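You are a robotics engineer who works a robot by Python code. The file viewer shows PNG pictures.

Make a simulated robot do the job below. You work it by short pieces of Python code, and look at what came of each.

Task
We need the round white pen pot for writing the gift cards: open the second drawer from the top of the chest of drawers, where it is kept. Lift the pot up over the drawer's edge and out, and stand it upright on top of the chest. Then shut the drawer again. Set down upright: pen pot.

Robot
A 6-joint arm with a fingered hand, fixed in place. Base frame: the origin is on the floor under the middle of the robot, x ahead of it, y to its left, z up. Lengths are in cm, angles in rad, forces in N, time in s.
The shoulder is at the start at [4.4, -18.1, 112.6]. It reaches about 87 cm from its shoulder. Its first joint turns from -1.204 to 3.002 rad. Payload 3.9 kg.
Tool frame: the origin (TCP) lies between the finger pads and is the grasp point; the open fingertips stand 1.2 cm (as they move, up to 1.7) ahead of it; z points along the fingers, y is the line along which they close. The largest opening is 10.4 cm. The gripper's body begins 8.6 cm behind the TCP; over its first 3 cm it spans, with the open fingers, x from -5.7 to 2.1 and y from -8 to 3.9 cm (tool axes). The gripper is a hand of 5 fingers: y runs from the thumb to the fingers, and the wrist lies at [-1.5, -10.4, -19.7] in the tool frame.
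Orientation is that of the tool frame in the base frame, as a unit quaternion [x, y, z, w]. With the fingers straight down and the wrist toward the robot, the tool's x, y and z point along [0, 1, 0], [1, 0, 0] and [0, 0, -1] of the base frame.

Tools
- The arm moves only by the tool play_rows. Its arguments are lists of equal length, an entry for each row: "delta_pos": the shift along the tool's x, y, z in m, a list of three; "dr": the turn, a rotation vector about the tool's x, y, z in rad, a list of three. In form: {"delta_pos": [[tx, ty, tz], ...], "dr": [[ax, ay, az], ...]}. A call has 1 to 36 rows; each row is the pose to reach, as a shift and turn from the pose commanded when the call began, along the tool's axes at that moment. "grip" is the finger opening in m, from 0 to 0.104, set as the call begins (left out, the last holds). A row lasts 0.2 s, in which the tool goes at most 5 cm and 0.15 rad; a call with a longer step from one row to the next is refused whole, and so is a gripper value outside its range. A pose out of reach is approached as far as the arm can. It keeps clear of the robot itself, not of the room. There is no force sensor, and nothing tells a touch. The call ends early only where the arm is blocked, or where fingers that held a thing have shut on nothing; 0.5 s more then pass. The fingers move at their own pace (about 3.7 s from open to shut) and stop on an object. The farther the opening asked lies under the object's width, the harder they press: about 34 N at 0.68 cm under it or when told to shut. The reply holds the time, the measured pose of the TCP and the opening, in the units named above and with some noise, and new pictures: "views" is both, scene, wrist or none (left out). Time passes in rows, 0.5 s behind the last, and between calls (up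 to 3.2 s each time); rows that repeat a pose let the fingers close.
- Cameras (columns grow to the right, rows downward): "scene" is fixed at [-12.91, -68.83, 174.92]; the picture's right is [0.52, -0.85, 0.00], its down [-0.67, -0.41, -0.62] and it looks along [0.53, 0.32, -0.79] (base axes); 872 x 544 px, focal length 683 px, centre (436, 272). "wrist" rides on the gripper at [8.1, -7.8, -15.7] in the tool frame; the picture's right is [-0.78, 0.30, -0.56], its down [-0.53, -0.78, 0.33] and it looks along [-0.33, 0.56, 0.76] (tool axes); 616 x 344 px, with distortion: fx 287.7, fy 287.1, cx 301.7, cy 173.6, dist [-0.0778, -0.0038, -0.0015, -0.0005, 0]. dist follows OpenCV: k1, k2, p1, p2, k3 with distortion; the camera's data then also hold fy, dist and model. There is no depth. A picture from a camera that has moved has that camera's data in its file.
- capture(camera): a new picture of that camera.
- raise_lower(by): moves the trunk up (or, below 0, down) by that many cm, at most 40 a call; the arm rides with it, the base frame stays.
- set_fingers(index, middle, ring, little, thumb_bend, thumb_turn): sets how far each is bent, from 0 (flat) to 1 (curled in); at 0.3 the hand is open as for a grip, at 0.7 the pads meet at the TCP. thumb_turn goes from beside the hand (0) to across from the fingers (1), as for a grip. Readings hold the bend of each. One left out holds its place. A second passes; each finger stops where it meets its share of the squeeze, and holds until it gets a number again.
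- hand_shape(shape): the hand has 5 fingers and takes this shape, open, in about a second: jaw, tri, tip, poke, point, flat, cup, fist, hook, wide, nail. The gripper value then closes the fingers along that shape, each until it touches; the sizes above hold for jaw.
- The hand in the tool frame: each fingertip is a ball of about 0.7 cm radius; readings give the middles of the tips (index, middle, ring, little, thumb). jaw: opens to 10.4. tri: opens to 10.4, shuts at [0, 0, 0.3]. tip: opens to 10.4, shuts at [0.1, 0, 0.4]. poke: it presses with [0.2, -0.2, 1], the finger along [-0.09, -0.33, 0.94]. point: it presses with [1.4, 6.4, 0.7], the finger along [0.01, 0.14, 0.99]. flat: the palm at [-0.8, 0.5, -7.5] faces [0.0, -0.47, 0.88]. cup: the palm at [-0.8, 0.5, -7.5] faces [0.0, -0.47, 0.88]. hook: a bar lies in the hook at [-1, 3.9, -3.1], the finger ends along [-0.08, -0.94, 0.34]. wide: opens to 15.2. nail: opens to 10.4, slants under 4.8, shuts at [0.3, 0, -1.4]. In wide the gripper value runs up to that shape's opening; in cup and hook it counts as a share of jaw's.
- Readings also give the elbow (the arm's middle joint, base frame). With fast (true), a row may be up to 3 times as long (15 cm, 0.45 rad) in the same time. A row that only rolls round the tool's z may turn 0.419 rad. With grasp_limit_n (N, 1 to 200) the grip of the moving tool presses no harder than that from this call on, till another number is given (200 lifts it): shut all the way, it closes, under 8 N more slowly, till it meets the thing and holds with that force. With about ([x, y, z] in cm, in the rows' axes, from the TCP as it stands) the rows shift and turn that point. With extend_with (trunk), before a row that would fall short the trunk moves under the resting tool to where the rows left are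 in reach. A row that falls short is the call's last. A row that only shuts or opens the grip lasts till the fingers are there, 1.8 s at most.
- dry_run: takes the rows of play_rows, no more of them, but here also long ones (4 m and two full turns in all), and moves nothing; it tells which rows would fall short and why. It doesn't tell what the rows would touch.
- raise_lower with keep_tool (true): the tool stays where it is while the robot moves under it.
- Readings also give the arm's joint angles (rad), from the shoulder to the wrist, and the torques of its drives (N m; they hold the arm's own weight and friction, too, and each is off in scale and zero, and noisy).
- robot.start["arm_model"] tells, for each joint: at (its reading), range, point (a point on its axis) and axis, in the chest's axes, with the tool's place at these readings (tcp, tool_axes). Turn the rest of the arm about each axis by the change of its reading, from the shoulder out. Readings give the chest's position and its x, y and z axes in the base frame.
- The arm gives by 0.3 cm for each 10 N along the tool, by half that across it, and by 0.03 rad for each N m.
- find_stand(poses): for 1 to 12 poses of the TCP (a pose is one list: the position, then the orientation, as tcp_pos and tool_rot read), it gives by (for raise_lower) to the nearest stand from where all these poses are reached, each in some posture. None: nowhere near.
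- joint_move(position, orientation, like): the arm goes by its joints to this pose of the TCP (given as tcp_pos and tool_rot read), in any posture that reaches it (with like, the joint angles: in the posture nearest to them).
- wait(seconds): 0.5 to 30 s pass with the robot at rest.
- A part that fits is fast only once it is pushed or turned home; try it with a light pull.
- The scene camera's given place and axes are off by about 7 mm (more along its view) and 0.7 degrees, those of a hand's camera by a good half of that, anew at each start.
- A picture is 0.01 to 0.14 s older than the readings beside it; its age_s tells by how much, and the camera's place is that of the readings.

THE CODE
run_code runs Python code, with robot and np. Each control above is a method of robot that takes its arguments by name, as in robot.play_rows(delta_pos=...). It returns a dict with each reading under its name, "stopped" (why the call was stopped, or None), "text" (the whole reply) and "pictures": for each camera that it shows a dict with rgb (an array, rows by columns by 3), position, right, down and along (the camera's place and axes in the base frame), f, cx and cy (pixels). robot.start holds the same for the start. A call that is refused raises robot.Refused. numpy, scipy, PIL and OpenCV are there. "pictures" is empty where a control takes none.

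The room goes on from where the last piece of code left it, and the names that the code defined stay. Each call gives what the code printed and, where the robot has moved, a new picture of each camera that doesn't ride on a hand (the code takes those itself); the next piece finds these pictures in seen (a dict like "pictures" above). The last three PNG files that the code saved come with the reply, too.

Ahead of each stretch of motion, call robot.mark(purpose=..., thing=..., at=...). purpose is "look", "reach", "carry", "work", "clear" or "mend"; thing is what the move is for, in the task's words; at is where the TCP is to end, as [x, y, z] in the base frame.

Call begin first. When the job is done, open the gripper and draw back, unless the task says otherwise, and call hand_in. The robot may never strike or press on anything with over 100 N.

Request:
begin()

```text
The code runs in /workdir/runs/start0.
time: 0.0
tcp_pos: [27.68, -38.81, 122.3]
tool_rot: [0.707, 0.707, 0.0, 0.001]
opening: 10.4
shape: jaw
bend: [0.3, 0.3, 0.3, 0.3, 0.3, 0.97]
fingertips: [[0.66, 5.82, 0.31], [-1.14, 5.85, 0.41], [-2.78, 5.89, 0.04], [-4.37, 5.73, -1.91], [0.02, -5.91, 0.21]]
joint angles: [1.246, 1.759, 0.0, 2.22, 2.002, -1.836, 0.66]
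joint torques: [2.34, 5.4, 0.36, -3.5, -1.03, 0.61, -0.06]
elbow: [-0.0, -50.92, 118.13]
trunk travel left (down, up): [-23.5, 22.2]
chest position: [0.46, -0.26, 112.95]
chest axes: [[0.9916, 0.0005, -0.1297], [0.0, 1.0, 0.0039], [0.1297, -0.0038, 0.9915]]
at 0 s; pictures: scene
```

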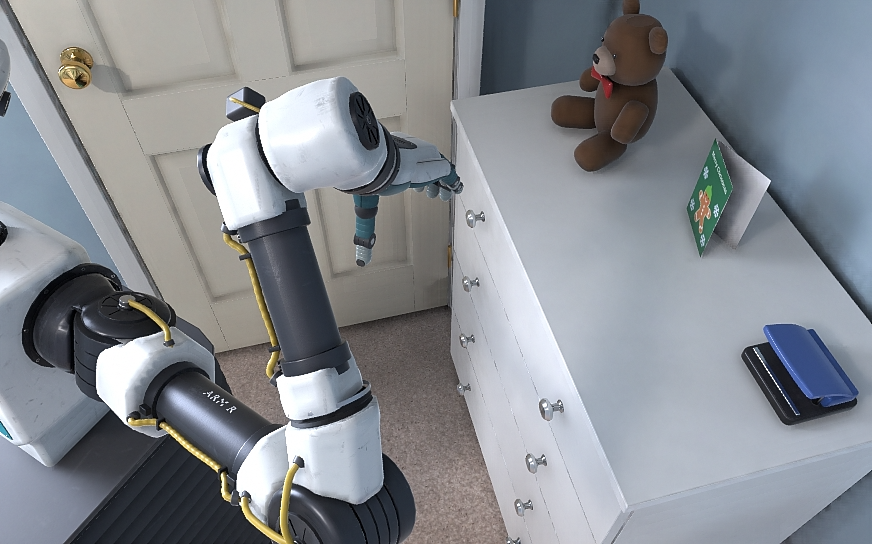

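```python
import numpy as np, cv2
from PIL import Image
s=robot.start
print({k:v for k,v in s.items() if k not in('pictures','text')})
a=robot.capture(camera='scene'); b=robot.capture(camera='wrist')
P=a['pictures']['scene']; W=b['pictures']['wrist']
print({k:v for k,v in P.items() if k!='rgb'});print({k:v for k,v in W.items() if k!='rgb'})
Image.fromarray(P['rgb']).resize((1744,1088),Image.LANCZOS).save('s.png')
Image.fromarray(W['rgb']).resize((1232,688),Image.LANCZOS).save('w.png')
```

```text
{'stopped': None, 'time': 0.0, 'tcp_pos': [27.68, -38.81, 122.3], 'tool_rot': [0.707, 0.707, 0.0, 0.001], 'opening': 10.4, 'shape': 'jaw', 'bend': [0.3, 0.3, 0.3, 0.3, 0.3, 0.97], 'fingertips': [[0.66, 5.82, 0.31], [-1.14, 5.85, 0.41], [-2.78, 5.89, 0.04], [-4.37, 5.73, -1.91], [0.02, -5.91, 0.21]], 'joint angles': [1.246, 1.759, 0.0, 2.22, 2.002, -1.836, 0.66], 'joint torques': [2.34, 5.4, 0.36, -3.5, -1.03, 0.61, -0.06], 'elbow': [-0.0, -50.92, 118.13], 'trunk travel left (down, up)': [-23.5, 22.2], 'chest position': [0.46, -0.26, 112.95], 'chest axes': [[0.9916, 0.0005, -0.1297], [0.0, 1.0, 0.0039], [0.1297, -0.0038, 0.9915]], 'arm_model': {'at': [1.24686, 1.75982, 0.0, 2.22058, 2.00242, -1.83574, 0.65886], 'range': [[-1.15192, 2.96706], [-0.40143, 2.56563], [0.0, 0.0], [0.03491, 2.51327], [-2.86234, 2.86234], [-2.00713, 2.00713], [-3.00197, 3.00197]], 'point': [[3.96, -10.73, 0.15], [3.96, -17.7, 0.17], [2.19, -27.44, 0.8], [-1.0, -50.18, 5.11], [2.65, -46.72, 13.92], [12.79, -39.29, 31.38], [16.65, -39.33, 27.46]], 'axis': [[-0.0005, -1.0, 0.0038], [-0.3182, -0.0035, -0.948], [0.0, 0.0, 0.0], [-0.931, 0.1896, 0.3118], [0.3615, 0.5967, 0.7164], [0.4351, -0.7875, 0.4364], [0.7012, -0.0077, -0.7129]], 'slides': [False, False, False, False, False, False, False], 'tcp': [25.73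, -37.97, 13.18], 'tool_axes': [[0.0018, 1.0, -0.009], [0.9914, -0.0006, 0.1309], [0.1309, -0.0092, -0.9914]]}}
{'position': array([-12.91, -68.83, 174.92]), 'right': array([ 0.5186, -0.855 ,  0.    ]), 'down': array([-0.6721, -0.4077, -0.6181]), 'along': array([ 0.5285,  0.3205, -0.7861]), 'f': 683.2, 'cx': 436.0, 'cy': 272.0, 'age_s': 0.041}
{'position': array([ 20.02, -30.73, 138.03]), 'right': array([ 0.2948, -0.7765,  0.5569]), 'down': array([-0.7772, -0.5338, -0.3331]), 'along': array([ 0.5559, -0.3347, -0.7609]), 'f': 287.7, 'cx': 301.7, 'cy': 173.6, 'fy': 287.1, 'dist': array([-0.0778, -0.0038, -0.0015, -0.0005,  0.    ]), 'model': 'radial', 'age_s': 0.019}
at 0 s; pictures: s.png, w.png
```

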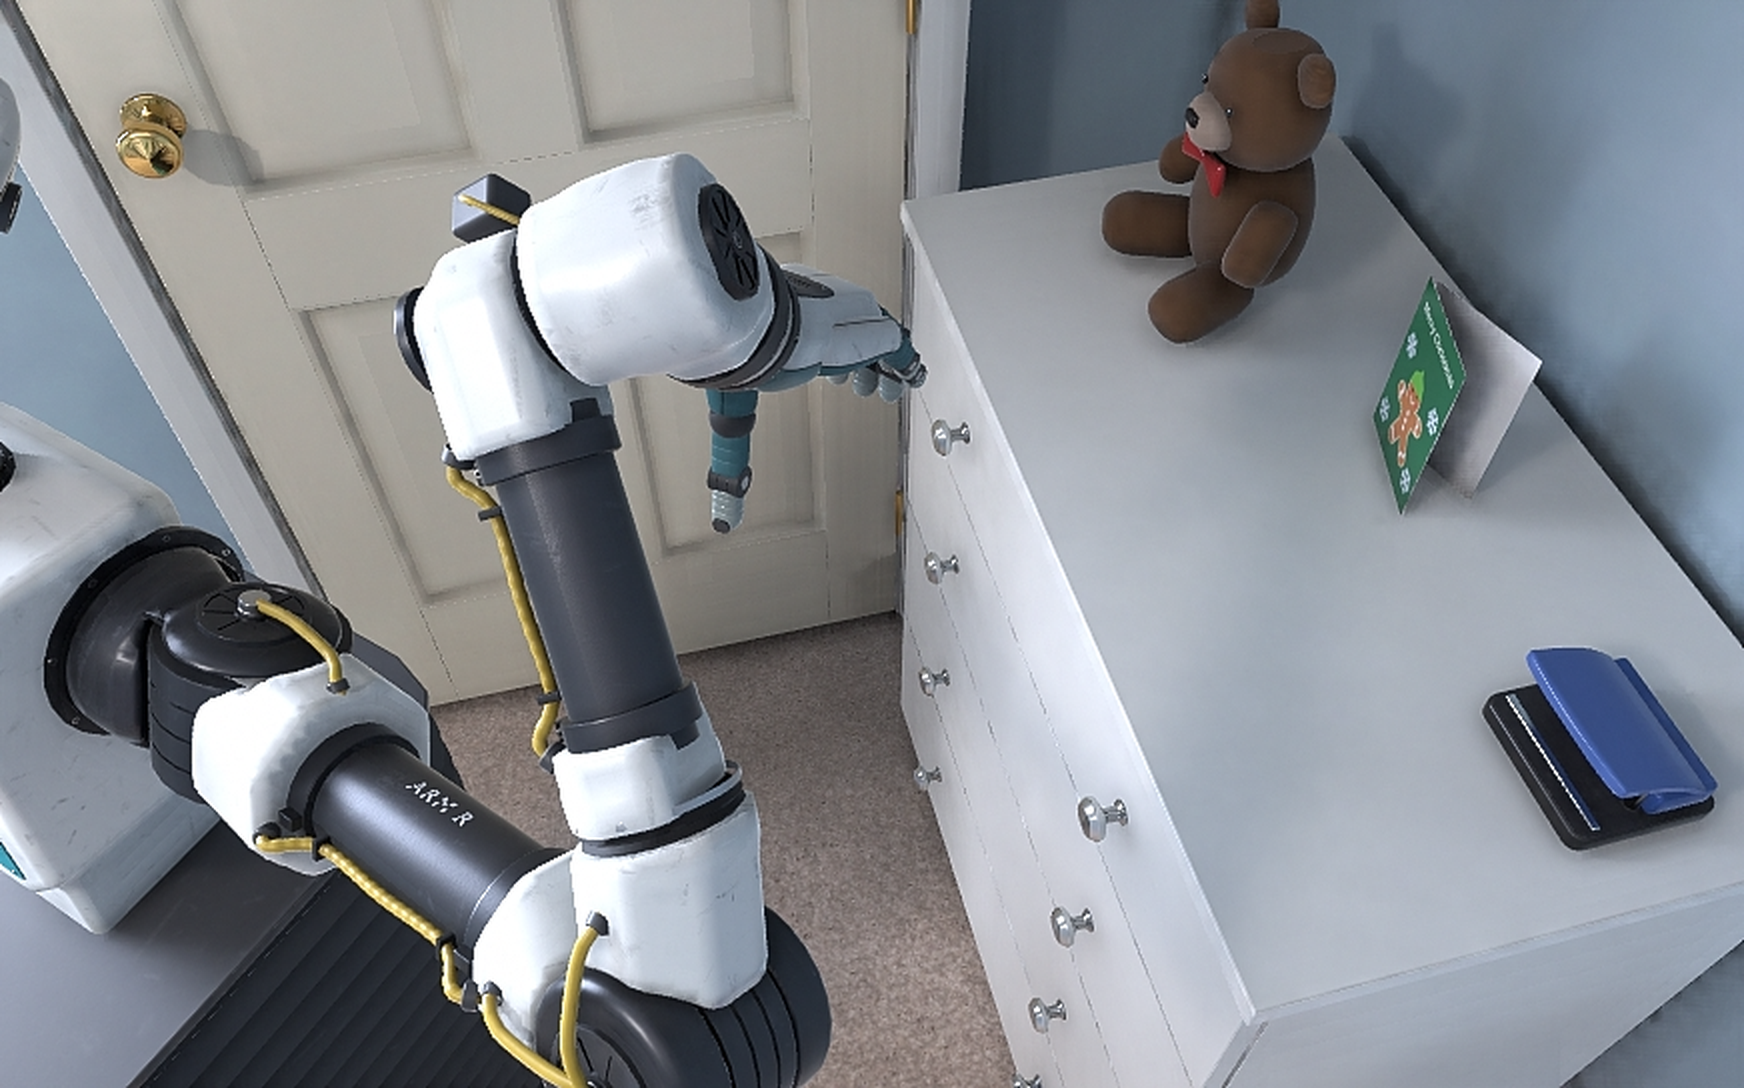

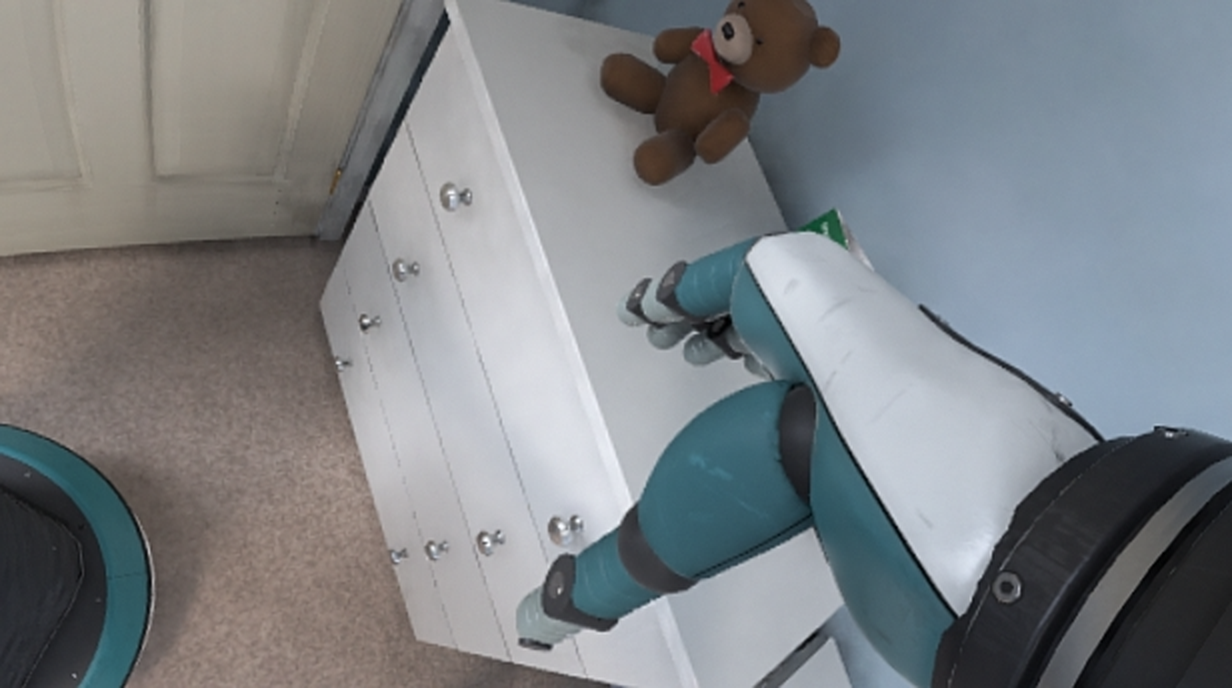

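```python
from scipy.spatial.transform import Rotation as Rot
np.set_printoptions(precision=3,suppress=True)
def ray(C,u,v):
    if 'dist' in C:
        K=np.array([[C['f'],0,C['cx']],[0,C['fy'],C['cy']],[0,0,1]])
        x,y=cv2.undistortPoints(np.array([[[u,v]]],float),K,np.array(C['dist']))[0,0]
    else: x=(u-C['cx'])/C['f'];y=(v-C['cy'])/C['f']
    d=np.array(C['along'])+x*np.array(C['right'])+y*np.array(C['down'])
    return np.array(C['position'],float),d/np.linalg.norm(d)
def proj(C,p):
    q=np.array(p,float)-C['position']; q=np.array([q@C['right'],q@C['down'],q@C['along']])
    if 'dist' in C:
        K=np.array([[C['f'],0,C['cx']],[0,C['fy'],C['cy']],[0,0,1]])
        return cv2.projectPoints(q[None],np.zeros(3),np.zeros(3),K,np.array(C['dist']))[0][0,0]
    return np.array([C['cx']+C['f']*q[0]/q[2],C['cy']+C['f']*q[1]/q[2]])
def tri(*rs):
    A=np.zeros((3,3));b=np.zeros(3)
    for o,d in rs:
        M=np.eye(3)-np.outer(d,d);A+=M;b+=M@o
    p=np.linalg.solve(A,b)
    return p,[round(float(np.linalg.norm(np.cross(p-o,d))),2) for o,d in rs]
def onz(C,u,v,z):
    o,d=ray(C,u,v);return o+d*(z-o[2])/d[2]
def crop(C,x0,y0,x1,y1,k,name):
    im=Image.fromarray(C['rgb'][y0:y1,x0:x1]).resize(((x1-x0)*k,(y1-y0)*k),Image.BICUBIC); im.save(name)
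P0,W0=P,W
pts={'L1':((945,437),(451,197)),'L2':((936,568),(402,270)),'L3':((930,682),(367,322)),'L4':((924,777),(340,365)),'R1':((1094,818),(561,530)),'R2':((1065,926),(486,543)),'R3':((1042,1014),(433,550)),'corner':((903,203),(447,-4)),'nose':((1193,117),(728,31))}
for k,(p,w) in pts.items():
    print(k,*tri(ray(P,p[0]/2-.5,p[1]/2-.5),ray(W,w[0]/2-.5,w[1]/2-.5)))
crop(P,500,380,600,480,10,'a.png');crop(P,440,190,540,310,8,'b.png');crop(W,200,230,320,300,10,'c.png')
```

```text
L1 [ 65.446 -29.639  81.704] [1.05, 1.05]
L2 [ 66.39  -29.296  60.091] [1.09, 1.09]
L3 [ 67.914 -28.868  35.283] [1.22, 1.22]
L4 [ 67.512 -28.904  11.623] [0.91, 0.91]
R1 [ 37.35  -58.554  80.636] [0.65, 0.65]
R2 [ 37.425 -58.609  59.686] [0.56, 0.56]
R3 [ 37.82  -58.646  36.285] [0.49, 0.49]
corner [ 76.602 -17.728  95.894] [0.64, 0.64]
nose [ 78.511 -42.273 112.687] [0.66, 0.66]
at 0 s; pictures: a.png, b.png, c.png
```

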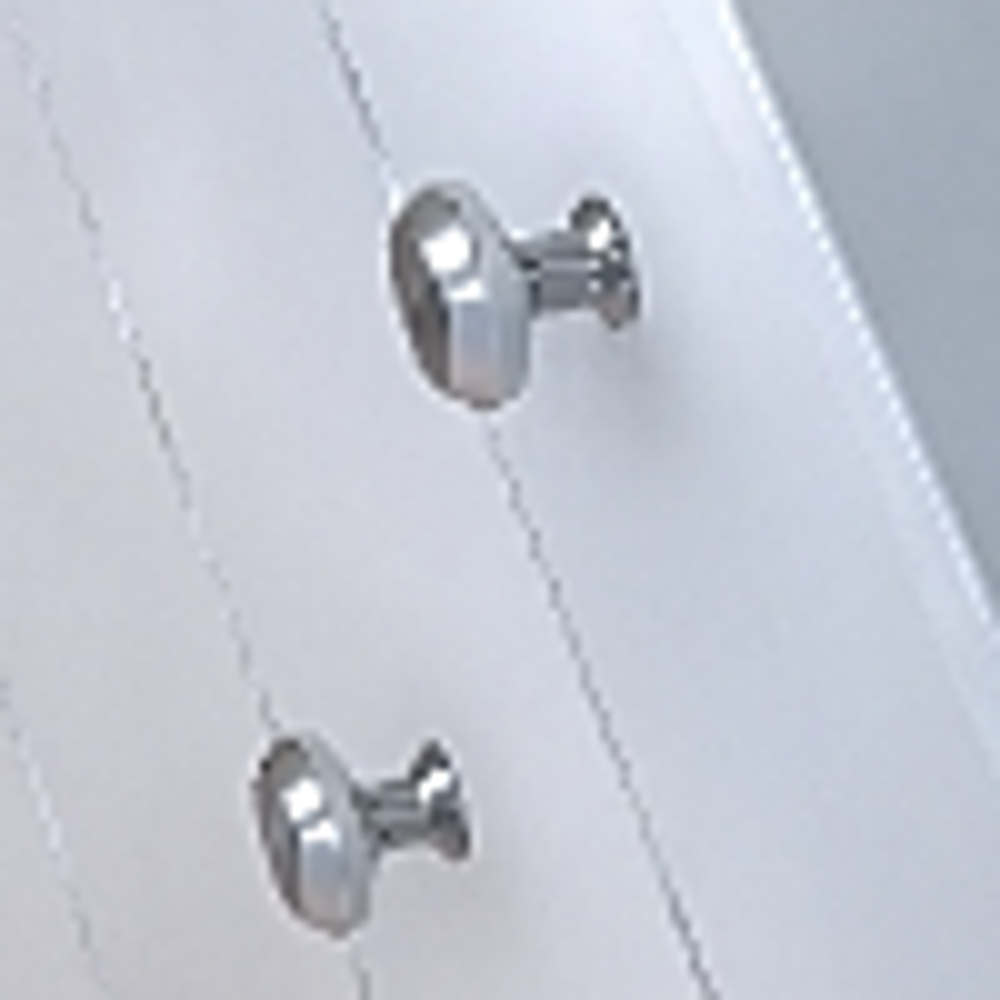

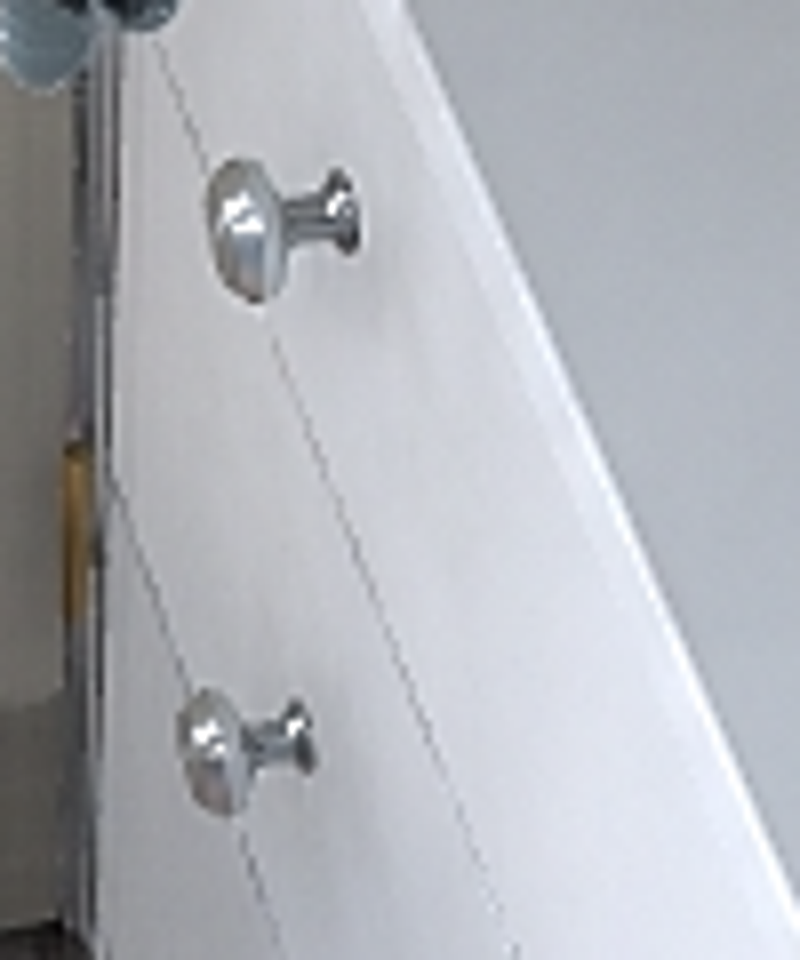

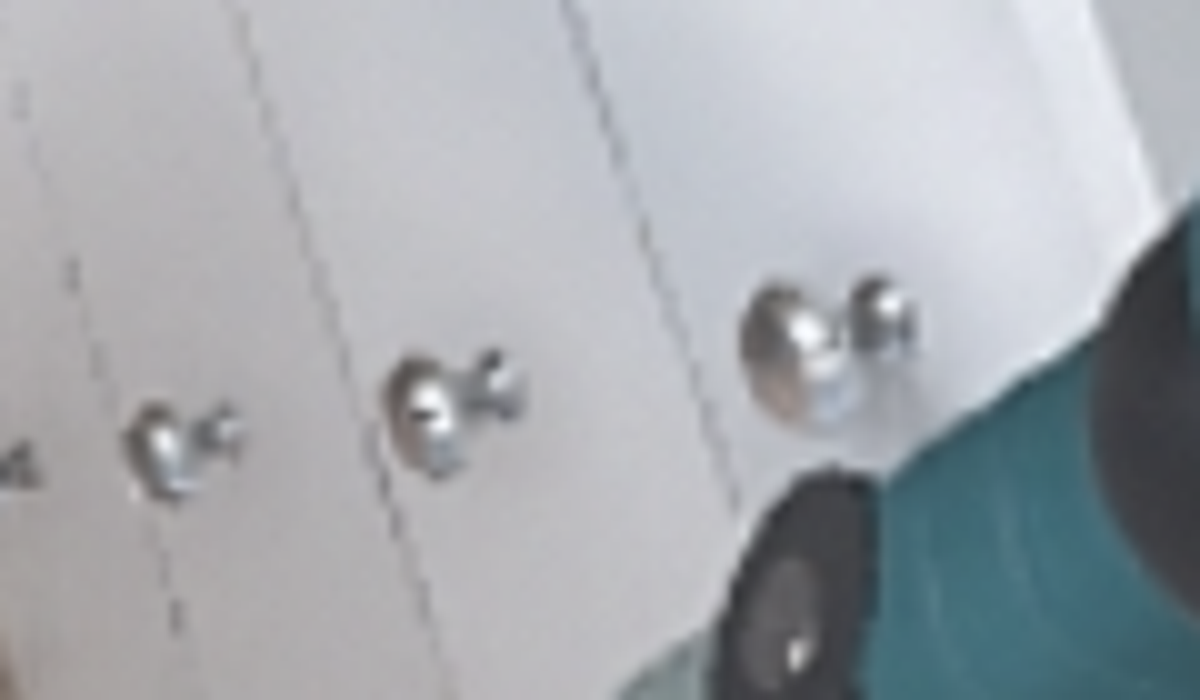

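```python
from PIL import ImageDraw
AM=s['arm_model']
def fk_chest(q):
    Rm=np.eye(3);t=np.zeros(3);pts=[];axs=[]
    for i in range(7):
        p=np.array(AM['point'][i]);a=np.array(AM['axis'][i])
        pts.append(Rm@p+t);axs.append(Rm@a)
        if np.linalg.norm(a)<.5: continue
        Ri=Rot.from_rotvec(a/np.linalg.norm(a)*(q[i]-AM['at'][i])).as_matrix()
        t=Rm@(p-Ri@p)+t;Rm=Rm@Ri
    return Rm@np.array(AM['tcp'])+t,Rm@np.array(AM['tool_axes']).T,np.array(pts)
def fk(q,st):
    c=np.array(st['chest position']);A=np.array(st['chest axes']).T
    p,Rm,pts=fk_chest(q);return A@p+c,A@Rm,pts@A.T+c
print(fk(s['joint angles'],s))
def pose(r): return np.array(r['tcp_pos'],float),Rot.from_quat(r['tool_rot']).as_matrix()
def overlay(C,pts,box,k,name,rad=0.7):
    x0,y0,x1,y1=box
    im=Image.fromarray(C['rgb'][y0:y1,x0:x1]).resize(((x1-x0)*k,(y1-y0)*k),Image.BICUBIC);d=ImageDraw.Draw(im)
    for p in pts:
        u,v=proj(C,p);r=rad*C['f']/((np.array(p)-C['position'])@C['along'])*k
        X=(u+.5-x0)*k;Y=(v+.5-y0)*k
        d.ellipse([X-r,Y-r,X+r,Y+r],outline='red');d.point([X,Y],fill='red')
    im.save(name)
p,Rm=pose(s);tips=[p+Rm@np.array(t) for t in s['fingertips']]
overlay(P,tips,(340,150,480,280),8,'a.png');overlay(W,tips,(240,120,420,340),5,'b.png')
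for uv in [(0,423),(100,478),(152,590),(130,686)]:
    print([onz(W,uv[0]/2,uv[1]/2,z) for z in (10,20,30)])
for uv in [(903,203),(1255,1018),(1340,135),(1744,884),(1744,655)]:
    print(onz(P,uv[0]/2,uv[1]/2,95))
print(onz(W,319/2,303/2,0),onz(W,416/2,638/2,0))
```

```text
(array([ 27.71 , -38.269, 122.517]), array([[ 0.001,  1.   ,  0.001],
       [ 1.   , -0.001, -0.004],
       [-0.004,  0.   , -1.   ]]), array([[  4.406, -10.989, 112.543],
       [  4.409, -17.959, 112.536],
       [  2.743, -27.703, 113.35 ],
       [  0.16 , -50.465, 117.943],
       [  4.926, -47.042, 126.217],
       [ 17.252, -39.681, 142.241],
       [ 20.568, -39.702, 137.852]]))
[array([27.574, 13.353, 10.   ]), array([26.984,  9.91 , 20.   ]), array([26.394,  6.466, 30.   ])]
[array([27.769, -5.622, 10.   ]), array([27.164, -7.583, 20.   ]), array([26.559, -9.544, 30.   ])]
[array([ 15.286, -23.416,  10.   ]), array([ 15.656, -23.987,  20.   ]), array([ 16.026, -24.559,  30.   ])]
[array([  0.219, -28.46 ,  10.   ]), array([  1.766, -28.637,  20.   ]), array([  3.313, -28.814,  30.   ])]
[ 76.642 -17.875  95.   ]
[ 22.294 -73.669  95.   ]
[107.724 -48.927  95.   ]
[ 45.95 -96.6   95.  ]
[ 64.004 -93.51   95.   ]
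[ 83.627 -17.351   0.   ] [ 26.133 -74.157  -0.   ]
at 0 s; pictures: a.png, b.png
```

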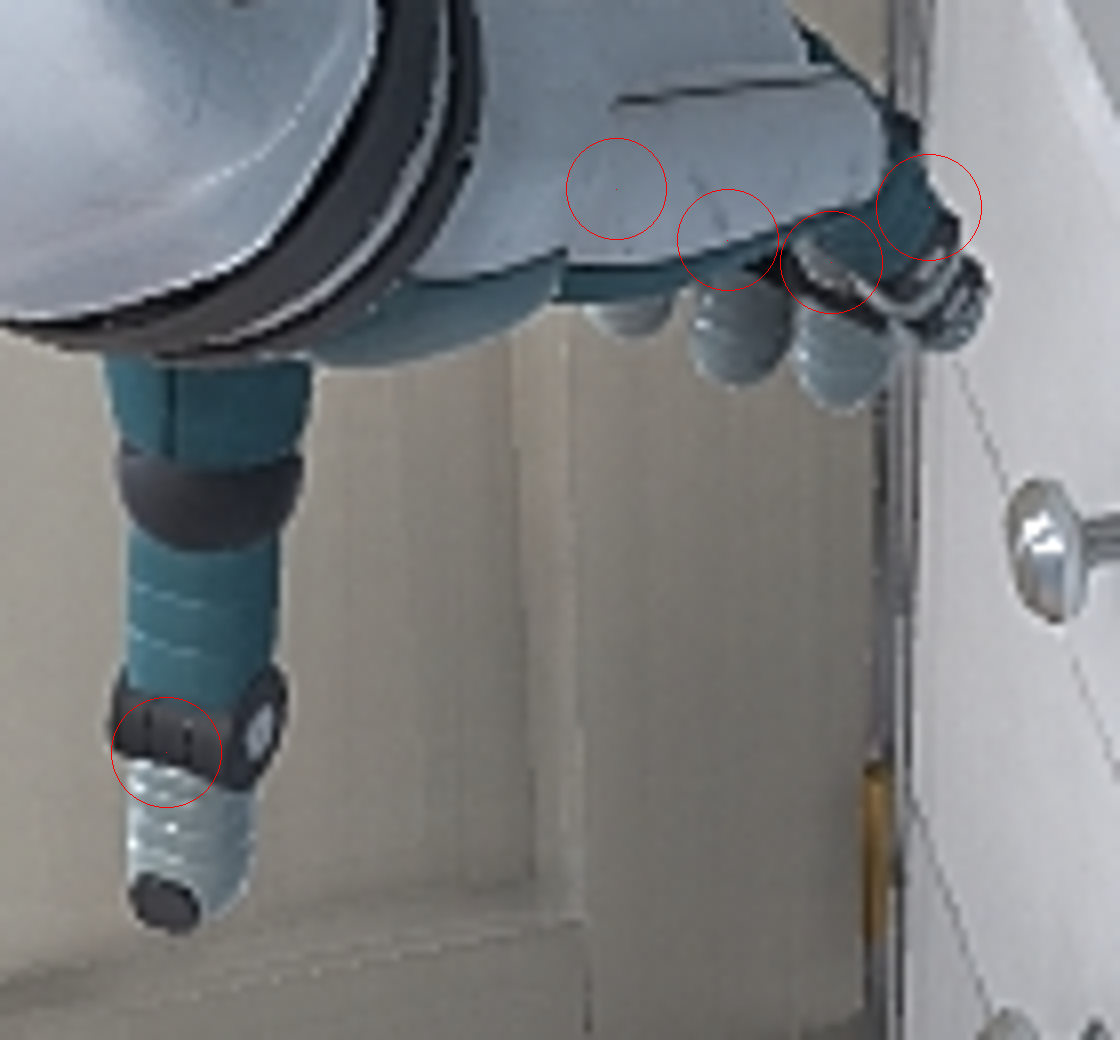

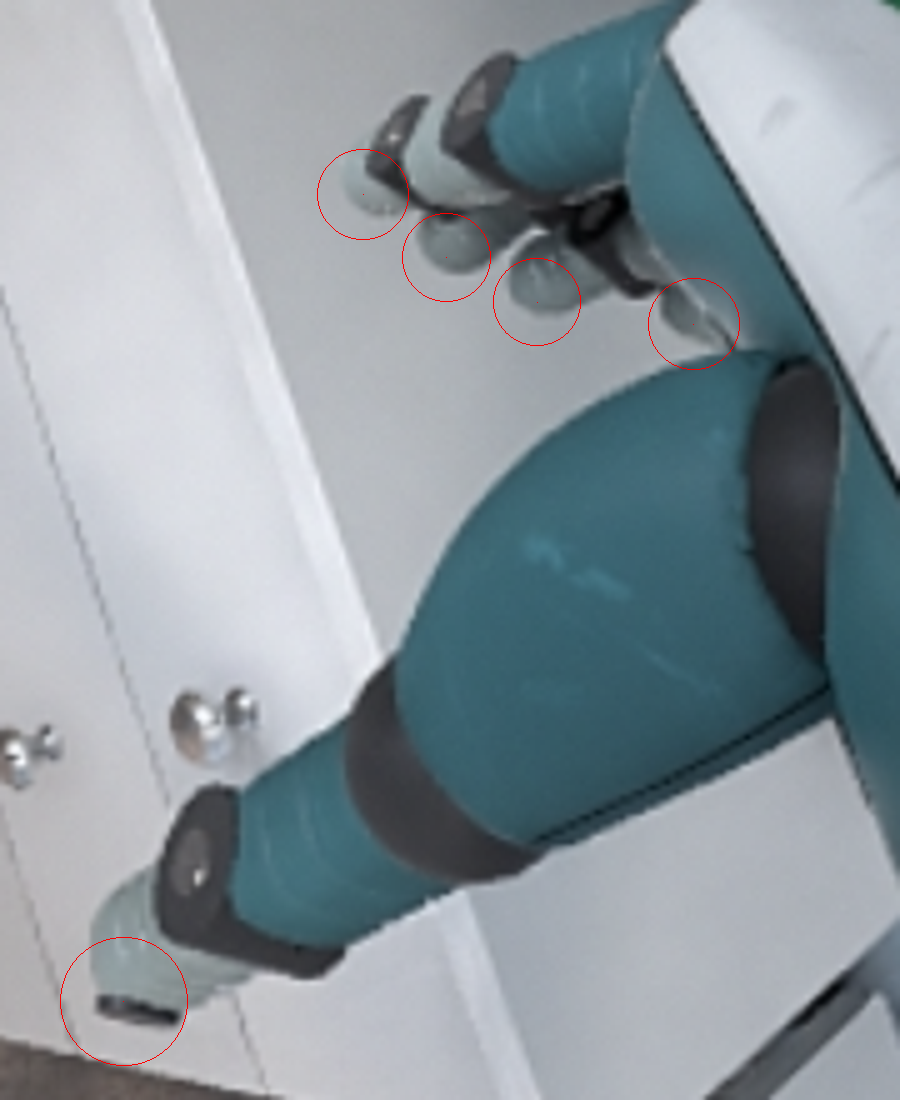

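```python
crop(W,150,80,250,195,9,'a.png');crop(P,440,320,640,544,5,'b.png');crop(P,430,55,700,130,5,'c.png')
```

```text
at 0 s; pictures: a.png, b.png, c.png
```

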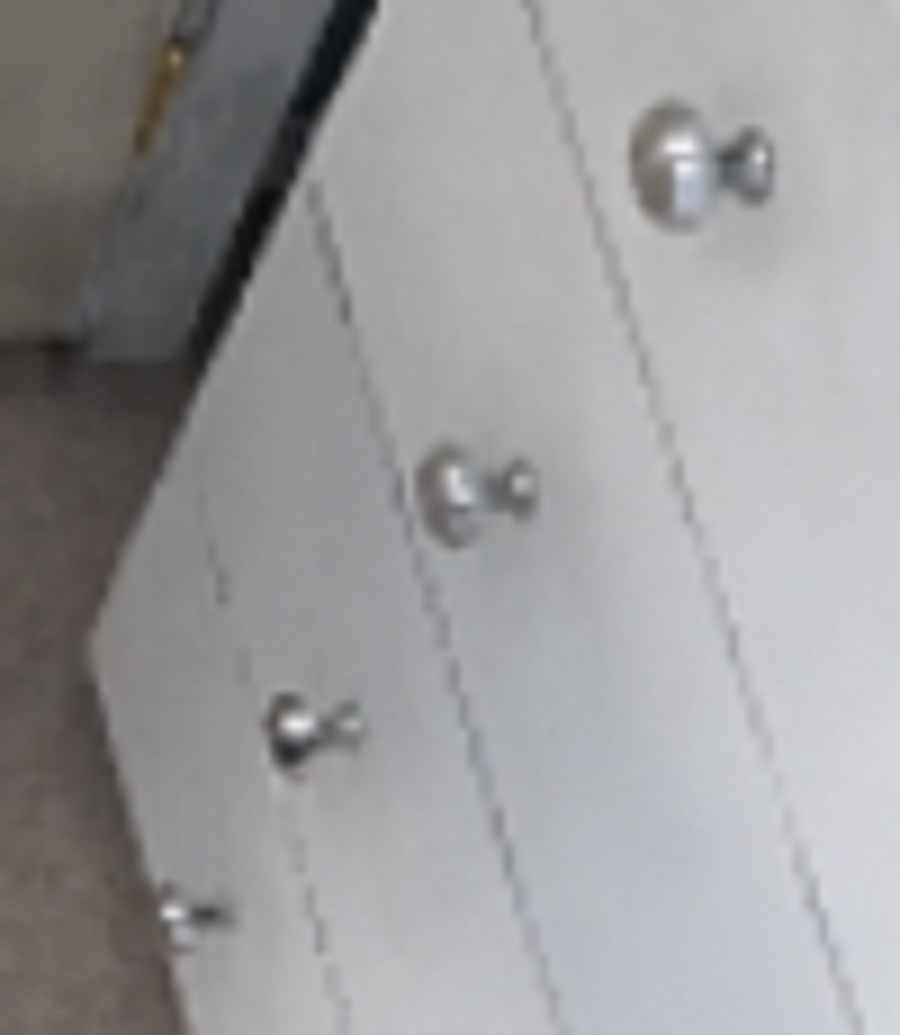

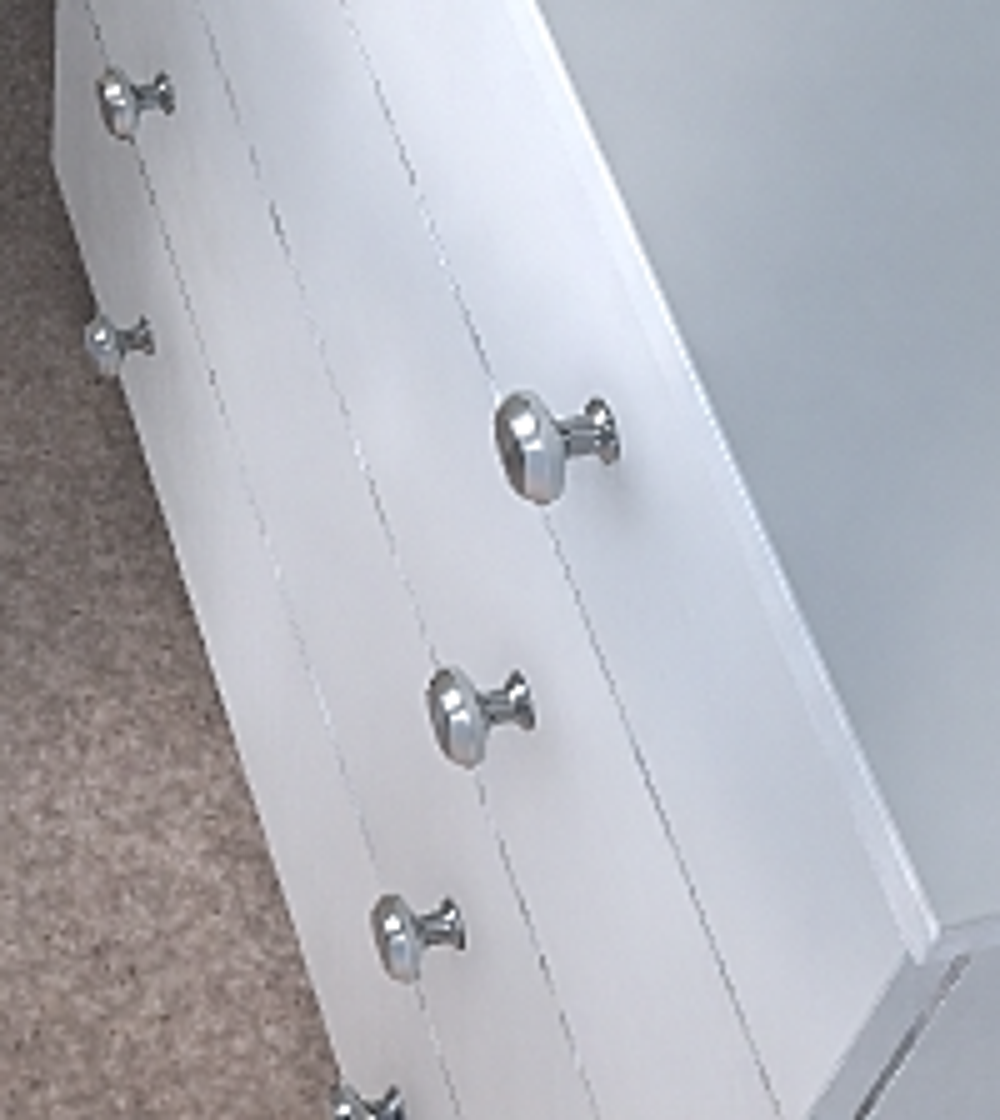

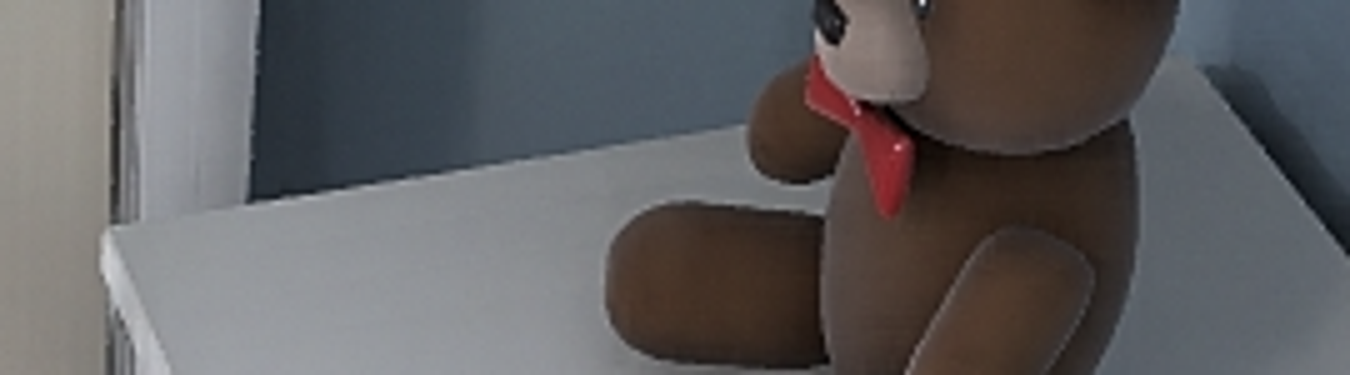

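```python
from scipy.optimize import least_squares
def cpx(x0,y0,k): return lambda X,Y:(x0+X/k-.5,y0+Y/k-.5)
def adj(C,e):
    A=np.array([C['right'],C['down'],C['along']],float).T
    D=dict(C);D['position']=np.array(C['position'])+A@e[:3];B=A@Rot.from_rotvec(e[3:6]).as_matrix()
    D['right'],D['down'],D['along']=B.T;return D
sa=cpx(500,380,10);sb=cpx(440,190,8);sc=cpx(440,320,5);sd=cpx(430,55,5);wa=cpx(150,80,9);wb=cpx(200,230,10);sf=cpx(340,150,8);wf=cpx(240,120,5)
obs=[(P0,'R1',sa(461,295),.4),(P0,'R2',sa(316,835),.4),(P0,'L1',sb(247,231),.4),(P0,'L2',sb(213,753),.4),(P0,'L3',sc(118,103),.4),(P0,'L4',sc(104,346),.5),(P0,'R3',sc(398,938),.4),
(P0,'bR1',sa(608,263),.5),(P0,'bR2',sa(443,802),.5),(P0,'bL1',sb(344,212),.5),(P0,'bL2',sb(301,737),.5),(P0,'bR3',sc(451,924),.5),
(P0,'cFL',sd(108,228),.7),(P0,'cFR',sc(940,930),.7),(P0,'cBL',sd(1193,64),1.2),
(W0,'L1',wa(675,167),.4),(W0,'L2',wa(450,495),.4),(W0,'L3',wa(293,737),.5),(W0,'L4',wa(177,916),.8),(W0,'R1',wb(795,357),.4),(W0,'R2',wb(425,417),.4),(W0,'R3',wb(162,452),.5),
(W0,'bL1',wa(753,167),.5),(W0,'bL2',wa(519,489),.5),(W0,'bR1',wb(885,317),.5),(W0,'bR2',wb(500,385),.5)]
fixed=[(P0,tips[4],sf(183,872),2),(P0,tips[1],sf(738,335),1.5),(P0,tips[2],sf(843,360),1.5),(P0,tips[0],sf(630,288),1.5),
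(W0,tips[0],wf(382,178),2),(W0,tips[1],wf(457,237),2),(W0,tips[2],wf(547,277),2),(W0,tips[4],wf(145,970),4)]
def model(x):
    yaw,cx_,cy_,hs,z2,dz,kd,zt,hw,fo,dep=x[12:23]
    u=np.array([np.cos(yaw),np.sin(yaw),0]);n=np.array([-u[1],u[0],0]);c=np.array([cx_,cy_,0]);Z=np.array([0,0,1.])
    M={}
    for i in range(1,5):
        for nm,sg in(('L',1),('R',-1)):
            M[nm+str(i)]=c+sg*hs*u+Z*(z2-(i-2)*dz);M['b'+nm+str(i)]=M[nm+str(i)]-n*kd
    M['cFL']=c+hw*u-n*fo+Z*zt;M['cFR']=c-hw*u-n*fo+Z*zt;M['cBL']=M['cFL']-n*dep
    return M,u,n,c
def cam(C,x=None):
    x=X if x is None else x
    return adj(C,x[6:12] if 'dist' in C else x[:6])
def res(x):
    M=model(x)[0];r=[]
    for C,k,uv,sg in obs: r+=list((proj(cam(C,x),M[k])-uv)/sg)
    for C,p,uv,sg in fixed: r+=list((proj(cam(C,x),p)-uv)/sg)
    r+=list(x[:12]/np.array([.4,.4,.7,.008,.008,.008,.25,.25,.4,.005,.005,.005]))
    return np.array(r)
X=np.r_[np.zeros(12),.79,52,-44,20,59,22,2.6,95,39,2,44]
def fit():
    global X,M,U,N,C0
    o=least_squares(res,X,x_scale='jac');X=o.x;M,U,N,C0=model(X)
    print(o.cost);print(X);print(np.sqrt(np.diag(np.linalg.inv(o.jac.T@o.jac))));print(o.fun.round(1))
    print({k:M[k] for k in('L2','R2','cFL','cFR')})
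fit()
```

```text
103.5756992584402
[ -0.706  -0.405   0.409   0.012   0.007   0.006  -0.221   0.296  -0.335
   0.002   0.001  -0.008   0.788  50.805 -43.435  19.953  63.037  20.401
   2.332  94.937  39.66    1.452  44.65 ]
[0.214 0.185 0.574 0.002 0.002 0.003 0.099 0.104 0.216 0.003 0.003 0.003
 0.004 0.294 0.127 0.178 0.676 0.22  0.048 0.405 0.355 0.098 0.487]
[ 0.1 -2.4 -1.4  3.2  0.  -1.3  0.5  5.5 -0.  -0.1  0.3 -8.7 -0.1  0.
  0.3 -2.6 -0.8  2.7  0.1 -0.9  0.   4.   1.4 -0.3 -0.   0.6  0.1 -0.
 -0.2 -1.  -0.6 -1.3 -0.8  2.1  0.6 -0.5  1.5 -2.   1.7 -0.5 -1.7 -0.1
  1.3  0.7  0.2 -1.2 -0.5  1.6  0.7 -0.2 -1.2  0.  -0.2 -1.2 -0.  -0.1
 -0.  -0.3 -0.4 -0.4 -0.7  0.2 -0.   0.7 -0.2  1.2 -0.3 -0.3 -1.8 -1.
  0.6  1.5  0.9  0.7 -0.9  1.2 -0.8  0.4  0.3 -1.6]
{'L2': array([ 64.876, -29.289,  63.037]), 'R2': array([ 36.734, -57.582,  63.037]), 'cFL': array([ 79.803, -16.34 ,  94.937]), 'cFR': array([ 23.865, -72.578,  94.937])}
at 0 s; pictures: none, as the robot has not moved
```

```python
def model(x):
    yaw,cx_,cy_,hs,z1,z2,z3,z4,kd,zt,hw,fo,dep=x[12:25]
    u=np.array([np.cos(yaw),np.sin(yaw),0]);n=np.array([-u[1],u[0],0]);c=np.array([cx_,cy_,0]);Z=np.array([0,0,1.])
    M={}
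    for i,z in zip(range(1,5),(z1,z2,z3,z4)):
        for nm,sg in(('L',1),('R',-1)):
            M[nm+str(i)]=c+sg*hs*u+Z*z;M['b'+nm+str(i)]=M[nm+str(i)]-n*kd
    M['cFL']=c+hw*u-n*fo+Z*zt;M['cFR']=c-hw*u-n*fo+Z*zt;M['cBL']=M['cFL']-n*dep
    return M,u,n,c
X=np.r_[np.zeros(12),.79,52,-44,20,83,62,40,18,2.6,95,39,2,44]
fit()
Z=np.array([0,0,1.])
def onplane(C,uv,p0,n):
    o,d=ray(C,*uv);return o+d*((p0-o)@n)/(d@n)
def loc(p): p=np.array(p)-C0; return np.array([p@U,p@N,p[2]])
def glob(a,b,z): return C0+a*U+b*N+z*Z
for uv in [sc(345,0),sc(778,1110),sc(205,20),sc(597,1110),sc(90,10),sc(460,1110),sc(55,165),sc(335,1070)]:
    print(loc(onplane(cam(P0),uv,M['bL2'],N)))
for uv in [wa(527,0),wa(857,1030),wa(312,185),wa(560,1030),wa(345,1030),wa(90,650)]:
    print('w',loc(onplane(cam(W0),uv,M['bL2'],N)))
print('origin',loc([0,0,0]))
```

```text
13.06190091872442
[ -0.684  -0.743   0.252   0.008   0.007   0.006  -0.246   0.304  -0.308
   0.001   0.001  -0.009   0.788  50.777 -43.536  20.011  83.041  63.283
  41.949  19.126   2.311  94.748  39.645   1.479  44.609]
[0.214 0.189 0.576 0.002 0.002 0.003 0.099 0.104 0.216 0.003 0.003 0.003
 0.004 0.294 0.128 0.179 0.481 0.674 0.907 1.16  0.049 0.408 0.355 0.098
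 0.487]
[ 0.1  0.1 -0.4 -0.2  0.1 -0.1  0.9  0.5 -0.   0.2 -0.3 -0.1 -0.4  0.2
 -0.2 -0.5 -0.2  0.1 -0.1  0.1  0.1  0.   0.8 -0.1  0.4  0.5 -0.2  0.1
 -0.2 -1.2 -1.2 -0.2  0.5 -0.   0.1 -0.1 -0.2  0.4  0.5  0.1  0.2 -0.4
  0.5  0.5 -0.5 -0.3  0.4 -0.1 -0.4  0.4  0.2 -0.2 -0.2 -1.  -0.2  0.1
 -0.2 -0.1 -0.5 -0.2 -0.5 -0.   0.1  0.4  0.   0.9 -0.2 -0.4 -1.7 -1.9
  0.4  1.   0.9  0.7 -1.   1.2 -0.8  0.1  0.3 -1.8]
{'L2': array([ 64.884, -29.343,  63.283]), 'R2': array([ 36.67 , -57.729,  63.283]), 'cFL': array([ 79.774, -16.461,  94.748]), 'cFR': array([ 23.878, -72.696,  94.748])}
[ 2.271 -2.311 74.364]
[-37.587  -2.311  74.131]
[15.872 -2.311 53.798]
[-31.122  -2.311  53.782]
[32.079 -2.311 31.699]
[-24.187  -2.311  31.955]
[37.252 -2.311  8.85 ]
[-14.377  -2.311   7.179]
w [31.333 -2.311 73.751]
w [-1.743 -2.311 73.95 ]
w [37.114 -2.311 53.421]
w [ 4.239 -2.311 53.311]
w [10.754 -2.311 30.785]
w [37.696 -2.311  7.972]
origin [-4.918 66.704  0.   ]
at 0 s; pictures: none, as the robot has not moved
```

```python
RG=np.array(AM['range']);IDX=[0,1,3,4,5,6]
def ik(p,Rm,st,q0):
    def f(x):
        q=np.zeros(7);q[IDX]=x;pp,RR,_=fk(q,st)
        return np.r_[pp-p,30*Rot.from_matrix(RR@Rm.T).as_rotvec()]
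    x0=np.clip(np.array(q0)[IDX],RG[IDX,0]+1e-3,RG[IDX,1]-1e-3)
    o=least_squares(f,x0,bounds=(RG[IDX,0],RG[IDX,1]),max_nfev=40)
    q=np.zeros(7);q[IDX]=o.x;return q,np.linalg.norm(o.fun)
def allik(p,Rm,st,n=14):
    rng=np.random.default_rng(0);out=[]
    for i in range(n):
        q,e=ik(p,Rm,st,rng.uniform(RG[:,0],RG[:,1]))
        if e<.05 and not any(np.abs(q-o).max()<.05 for o in out): out.append(q)
    return out
def knobR(pitch,yaw=0,roll=0):
    t=np.radians(pitch);z=-N*np.cos(t)-Z*np.sin(t);y=-U;x=np.cross(y,z)
    return Rot.from_rotvec(Z*np.radians(yaw)).as_matrix()@np.array([x,y,z]).T@Rot.from_rotvec([0,0,np.radians(roll)]).as_matrix()
def Q(Rm): return [float(v) for v in Rot.from_matrix(Rm).as_quat()]
def PL(p,Rm): return [float(v) for v in p]+Q(Rm)
for kn in('L2','R2'):
  for pitch,yaw,roll in [(20,0,0),(40,0,0),(30,25,0),(45,25,0),(30,0,-90),(30,0,180),(20,20,-45)]:
    Rk=knobR(pitch,yaw,roll)
    r=robot.find_stand(poses=[PL(M[kn]+N*d,Rk) for d in(0,10,20,30,36)])
    print(kn,pitch,yaw,roll,r['text'])
```

```text
L2 20 0 0 by: None
L2 40 0 0 by: None
L2 30 25 0 by: None
L2 45 25 0 by: None
L2 30 0 -90 by: None
L2 30 0 180 by: None
L2 20 20 -45 by: None
R2 20 0 0 by: None
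R2 40 0 0 by: None
R2 30 25 0 by: None
R2 45 25 0 by: None
R2 30 0 -90 by: None
R2 30 0 180 by: 0.0
R2 20 20 -45 by: None
at 0 s; pictures: scene
```

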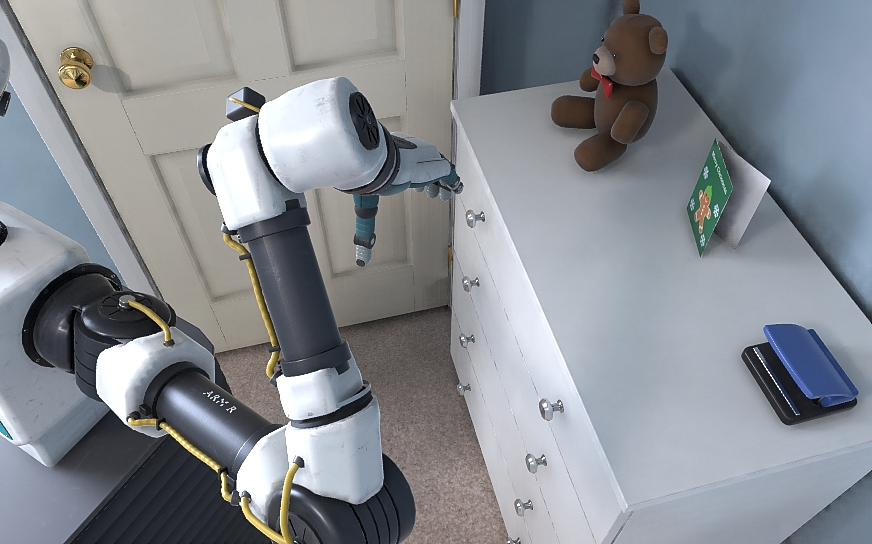

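```python
import time
t0=time.time()
for kn in('L2','R2'):
  for pitch,yaw,roll in [(20,0,0),(40,0,0),(55,0,0),(30,25,0),(45,25,0),(45,45,0),(30,0,-90),(45,0,-90),(30,0,180),(30,0,-135),(45,20,-45),(20,0,90),(20,0,135),(30,0,45)]:
    Rk=knobR(pitch,yaw,roll)
    print(kn,pitch,yaw,roll,[robot.find_stand(poses=[PL(M[kn]+N*d,Rk)]).get('by') for d in(0,15,25,30,35)],round(time.time()-t0))
    if time.time()-t0>100: break
```

```text
L2 20 0 0 [-20.0, None, None, None, None] 1
L2 40 0 0 [-20.0, None, None, None, None] 1
L2 55 0 0 [-20.0, 0.0, None, None, None] 2
L2 30 25 0 [-10.0, None, None, None, None] 3
L2 45 25 0 [-20.0, None, None, None, None] 3
L2 45 45 0 [-10.0, 10.0, None, None, None] 4
L2 30 0 -90 [None, None, None, None, None] 4
L2 45 0 -90 [0.0, None, None, None, None] 5
L2 30 0 180 [-10.0, 10.0, None, None, None] 6
L2 30 0 -135 [-10.0, None, None, None, None] 6
L2 45 20 -45 [-20.0, None, None, None, None] 7
L2 20 0 90 [-10.0, None, None, None, None] 7
L2 20 0 135 [-10.0, 10.0, None, None, None] 8
L2 30 0 45 [-10.0, 0.0, None, None, None] 9
R2 20 0 0 [-10.0, 0.0, None, None, None] 9
R2 40 0 0 [0.0, 0.0, 0.0, None, None] 10
R2 55 0 0 [0.0, 0.0, 0.0, 0.0, 0.0] 11
R2 30 25 0 [0.0, 0.0, 0.0, None, None] 11
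R2 45 25 0 [0.0, 0.0, 0.0, 0.0, None] 12
R2 45 45 0 [0.0, 0.0, 0.0, 0.0, 0.0] 12
R2 30 0 -90 [-10.0, 0.0, 0.0, 0.0, None] 13
R2 45 0 -90 [0.0, 0.0, 0.0, 0.0, None] 14
R2 30 0 180 [0.0, 0.0, 0.0, 0.0, 0.0] 14
R2 30 0 -135 [-10.0, 0.0, 0.0, 0.0, 0.0] 15
R2 45 20 -45 [0.0, 0.0, 0.0, 0.0, None] 15
R2 20 0 90 [0.0, 0.0, 0.0, 0.0, 0.0] 16
R2 20 0 135 [0.0, 0.0, 0.0, 0.0, 0.0] 17
R2 30 0 45 [0.0, 0.0, -10.0, 0.0, 0.0] 17
at 0 s; pictures: scene
```

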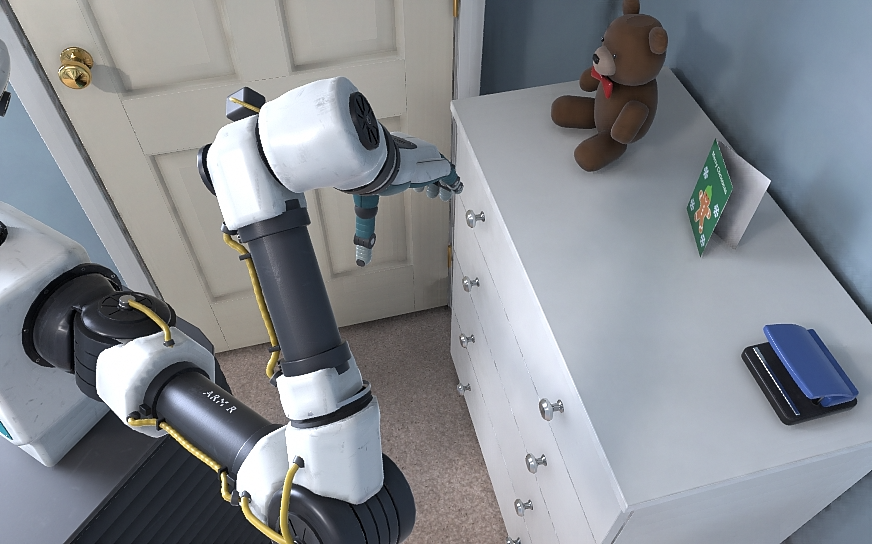

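```python
for pitch,yaw,roll in [(55,0,0),(50,10,0),(45,25,0),(45,0,20),(30,0,45),(20,0,90),(30,0,180),(30,0,-135)]:
    Rk=knobR(pitch,yaw,roll);print(pitch,yaw,roll)
    for q in allik(M['R2'],Rk,s):
        out=[q]
        for d in range(3,34,3):
            q,e=ik(M['R2']+N*d,Rk,s,q)
            if d in(15,33): out.append(np.r_[q,e])
        print('   ',*[o.round(2) for o in out])
def downR(yaw,tilt=0):
    return Rot.from_rotvec(Z*np.radians(yaw)).as_matrix()@np.array([[0,1,0],[1,0,0],[0,0,-1.]]).T@Rot.from_rotvec([np.radians(tilt),0,0]).as_matrix()
for yaw in (-135,-90,-45,0,45,90):
    print(yaw,[q.round(2) for q in allik(glob(-5,13,63),downR(yaw),s)],[q.round(2) for q in allik(glob(-10,-14,103),downR(yaw),s)])
```

```text
55 0 0
    [ 0.07  0.49  0.    1.39 -0.37 -1.46  2.63] [-0.3   0.32  0.    1.82 -0.54 -1.6   2.71  0.  ] [-0.67 -0.17  0.    2.01 -1.   -1.38  2.74  0.  ]
50 10 0
    [-0.06  0.52  0.    1.45 -0.42 -1.27  2.66] [-0.41  0.33  0.    1.83 -0.64 -1.38  2.75  0.  ] [-0.78 -0.14  0.    1.98 -1.12 -1.15  2.85  0.  ]
45 25 0
    [-0.23  0.61  0.    1.48 -0.49 -0.96  2.74] [-0.58  0.43  0.    1.82 -0.75 -1.08  2.87  0.  ] [-0.9  -0.02  0.    1.94 -1.25 -0.92  3.    0.67]
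45 0 20
30 0 45
    [-0.02  0.52  0.    1.49 -0.18 -1.34 -2.78] [-0.38  0.34  0.    1.89 -0.4  -1.44 -2.68  0.  ] [-0.74 -0.18  0.    2.05 -0.88 -1.17 -2.69  0.  ]
20 0 90
    [-0.25  1.06  0.    1.49 -2.59  0.77  1.02] [-0.62  1.18  0.    1.97 -2.86  0.93  1.58  1.62] [-0.81  1.12  0.    2.32 -2.86  1.18  1.68  8.8 ]
    [-0.26  0.75  0.    1.65  0.18 -0.9  -2.03] [-0.64  0.59  0.    2.   -0.16 -0.95 -1.8   0.  ] [-0.94 -0.01  0.    2.14 -0.61 -0.73 -1.98  0.  ]
30 0 180
    [-0.49  0.93  0.    1.54  1.1   0.23 -1.37] [-0.93  1.01  0.    1.96  1.68  0.58 -1.97  0.  ] [-1.13  0.38  0.    2.11  0.96  0.42 -1.86  0.  ]
    [-0.43  1.08  0.    1.24 -2.7  -0.38  2.61] [-0.86  1.02  0.    1.55 -2.04 -0.59  1.87  0.  ] [-1.09  0.65  0.    1.77 -2.25 -0.68  1.66  0.  ]
30 0 -135
    [-0.31  0.81  0.    1.03 -2.31 -0.74  2.69] [-0.67  0.69  0.    1.38 -2.12 -0.92  2.38  0.  ] [-0.92  0.38  0.    1.53 -2.37 -1.08  2.32  0.  ]
    [-0.36  0.69  0.    1.42  1.15  0.61 -0.98] [-0.71  0.56  0.    1.77  1.19  0.77 -1.2   0.  ] [-0.94  0.09  0.    1.81  0.57  0.87 -0.99  0.  ]
-135 [] []
-90 [array([ 0.1 ,  0.14,  0.  ,  1.68, -0.51, -1.64,  1.54])] [array([ 1.32,  0.56,  0.  ,  0.95, -0.38, -1.84,  0.91]), array([-0.64,  2.42,  0.  ,  0.83, -1.12,  1.17, -1.86]), array([-0.59,  2.49,  0.  ,  1.27,  1.87, -1.08,  1.72])]
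-45 [array([-0.14,  0.32,  0.  ,  1.89, -0.21, -1.21,  0.97])] [array([ 1.14,  1.01,  0.  ,  1.13, -2.68,  1.65, -2.92]), array([ 1.12,  0.77,  0.  ,  1.3 ,  0.26, -1.75,  0.37]), array([-0.39,  2.19,  0.  ,  1.04, -1.09,  0.8 , -2.65]), array([-0.32,  2.22,  0.  ,  1.47,  1.65, -0.75,  1.06])]
0 [array([-0.27,  1.  ,  0.  ,  1.68, -2.28,  0.59, -2.97]), array([-0.29,  0.67,  0.  ,  1.94,  0.43, -0.83,  0.31])] [array([-0.5 ,  2.08,  0.  ,  0.86, -0.33,  0.89,  2.31]), array([ 1.28,  1.03,  0.  ,  0.76, -2.29,  1.58,  2.47]), array([ 1.22,  0.9 ,  0.  ,  1.12,  0.8 , -1.71, -0.35])]
45 [array([-0.09,  0.88,  0.  ,  1.35, -1.54,  0.93,  1.84]), array([-0.15,  0.89,  0.  ,  1.79,  1.3 , -0.93, -0.8 ])] []
90 [array([ 0.27,  0.75,  0.  ,  1.04, -1.77,  1.58,  1.13]), array([ 0.22,  0.72,  0.  ,  1.49,  1.36, -1.62, -1.6 ])] []
at 0 s; pictures: none, as the robot has not moved
```

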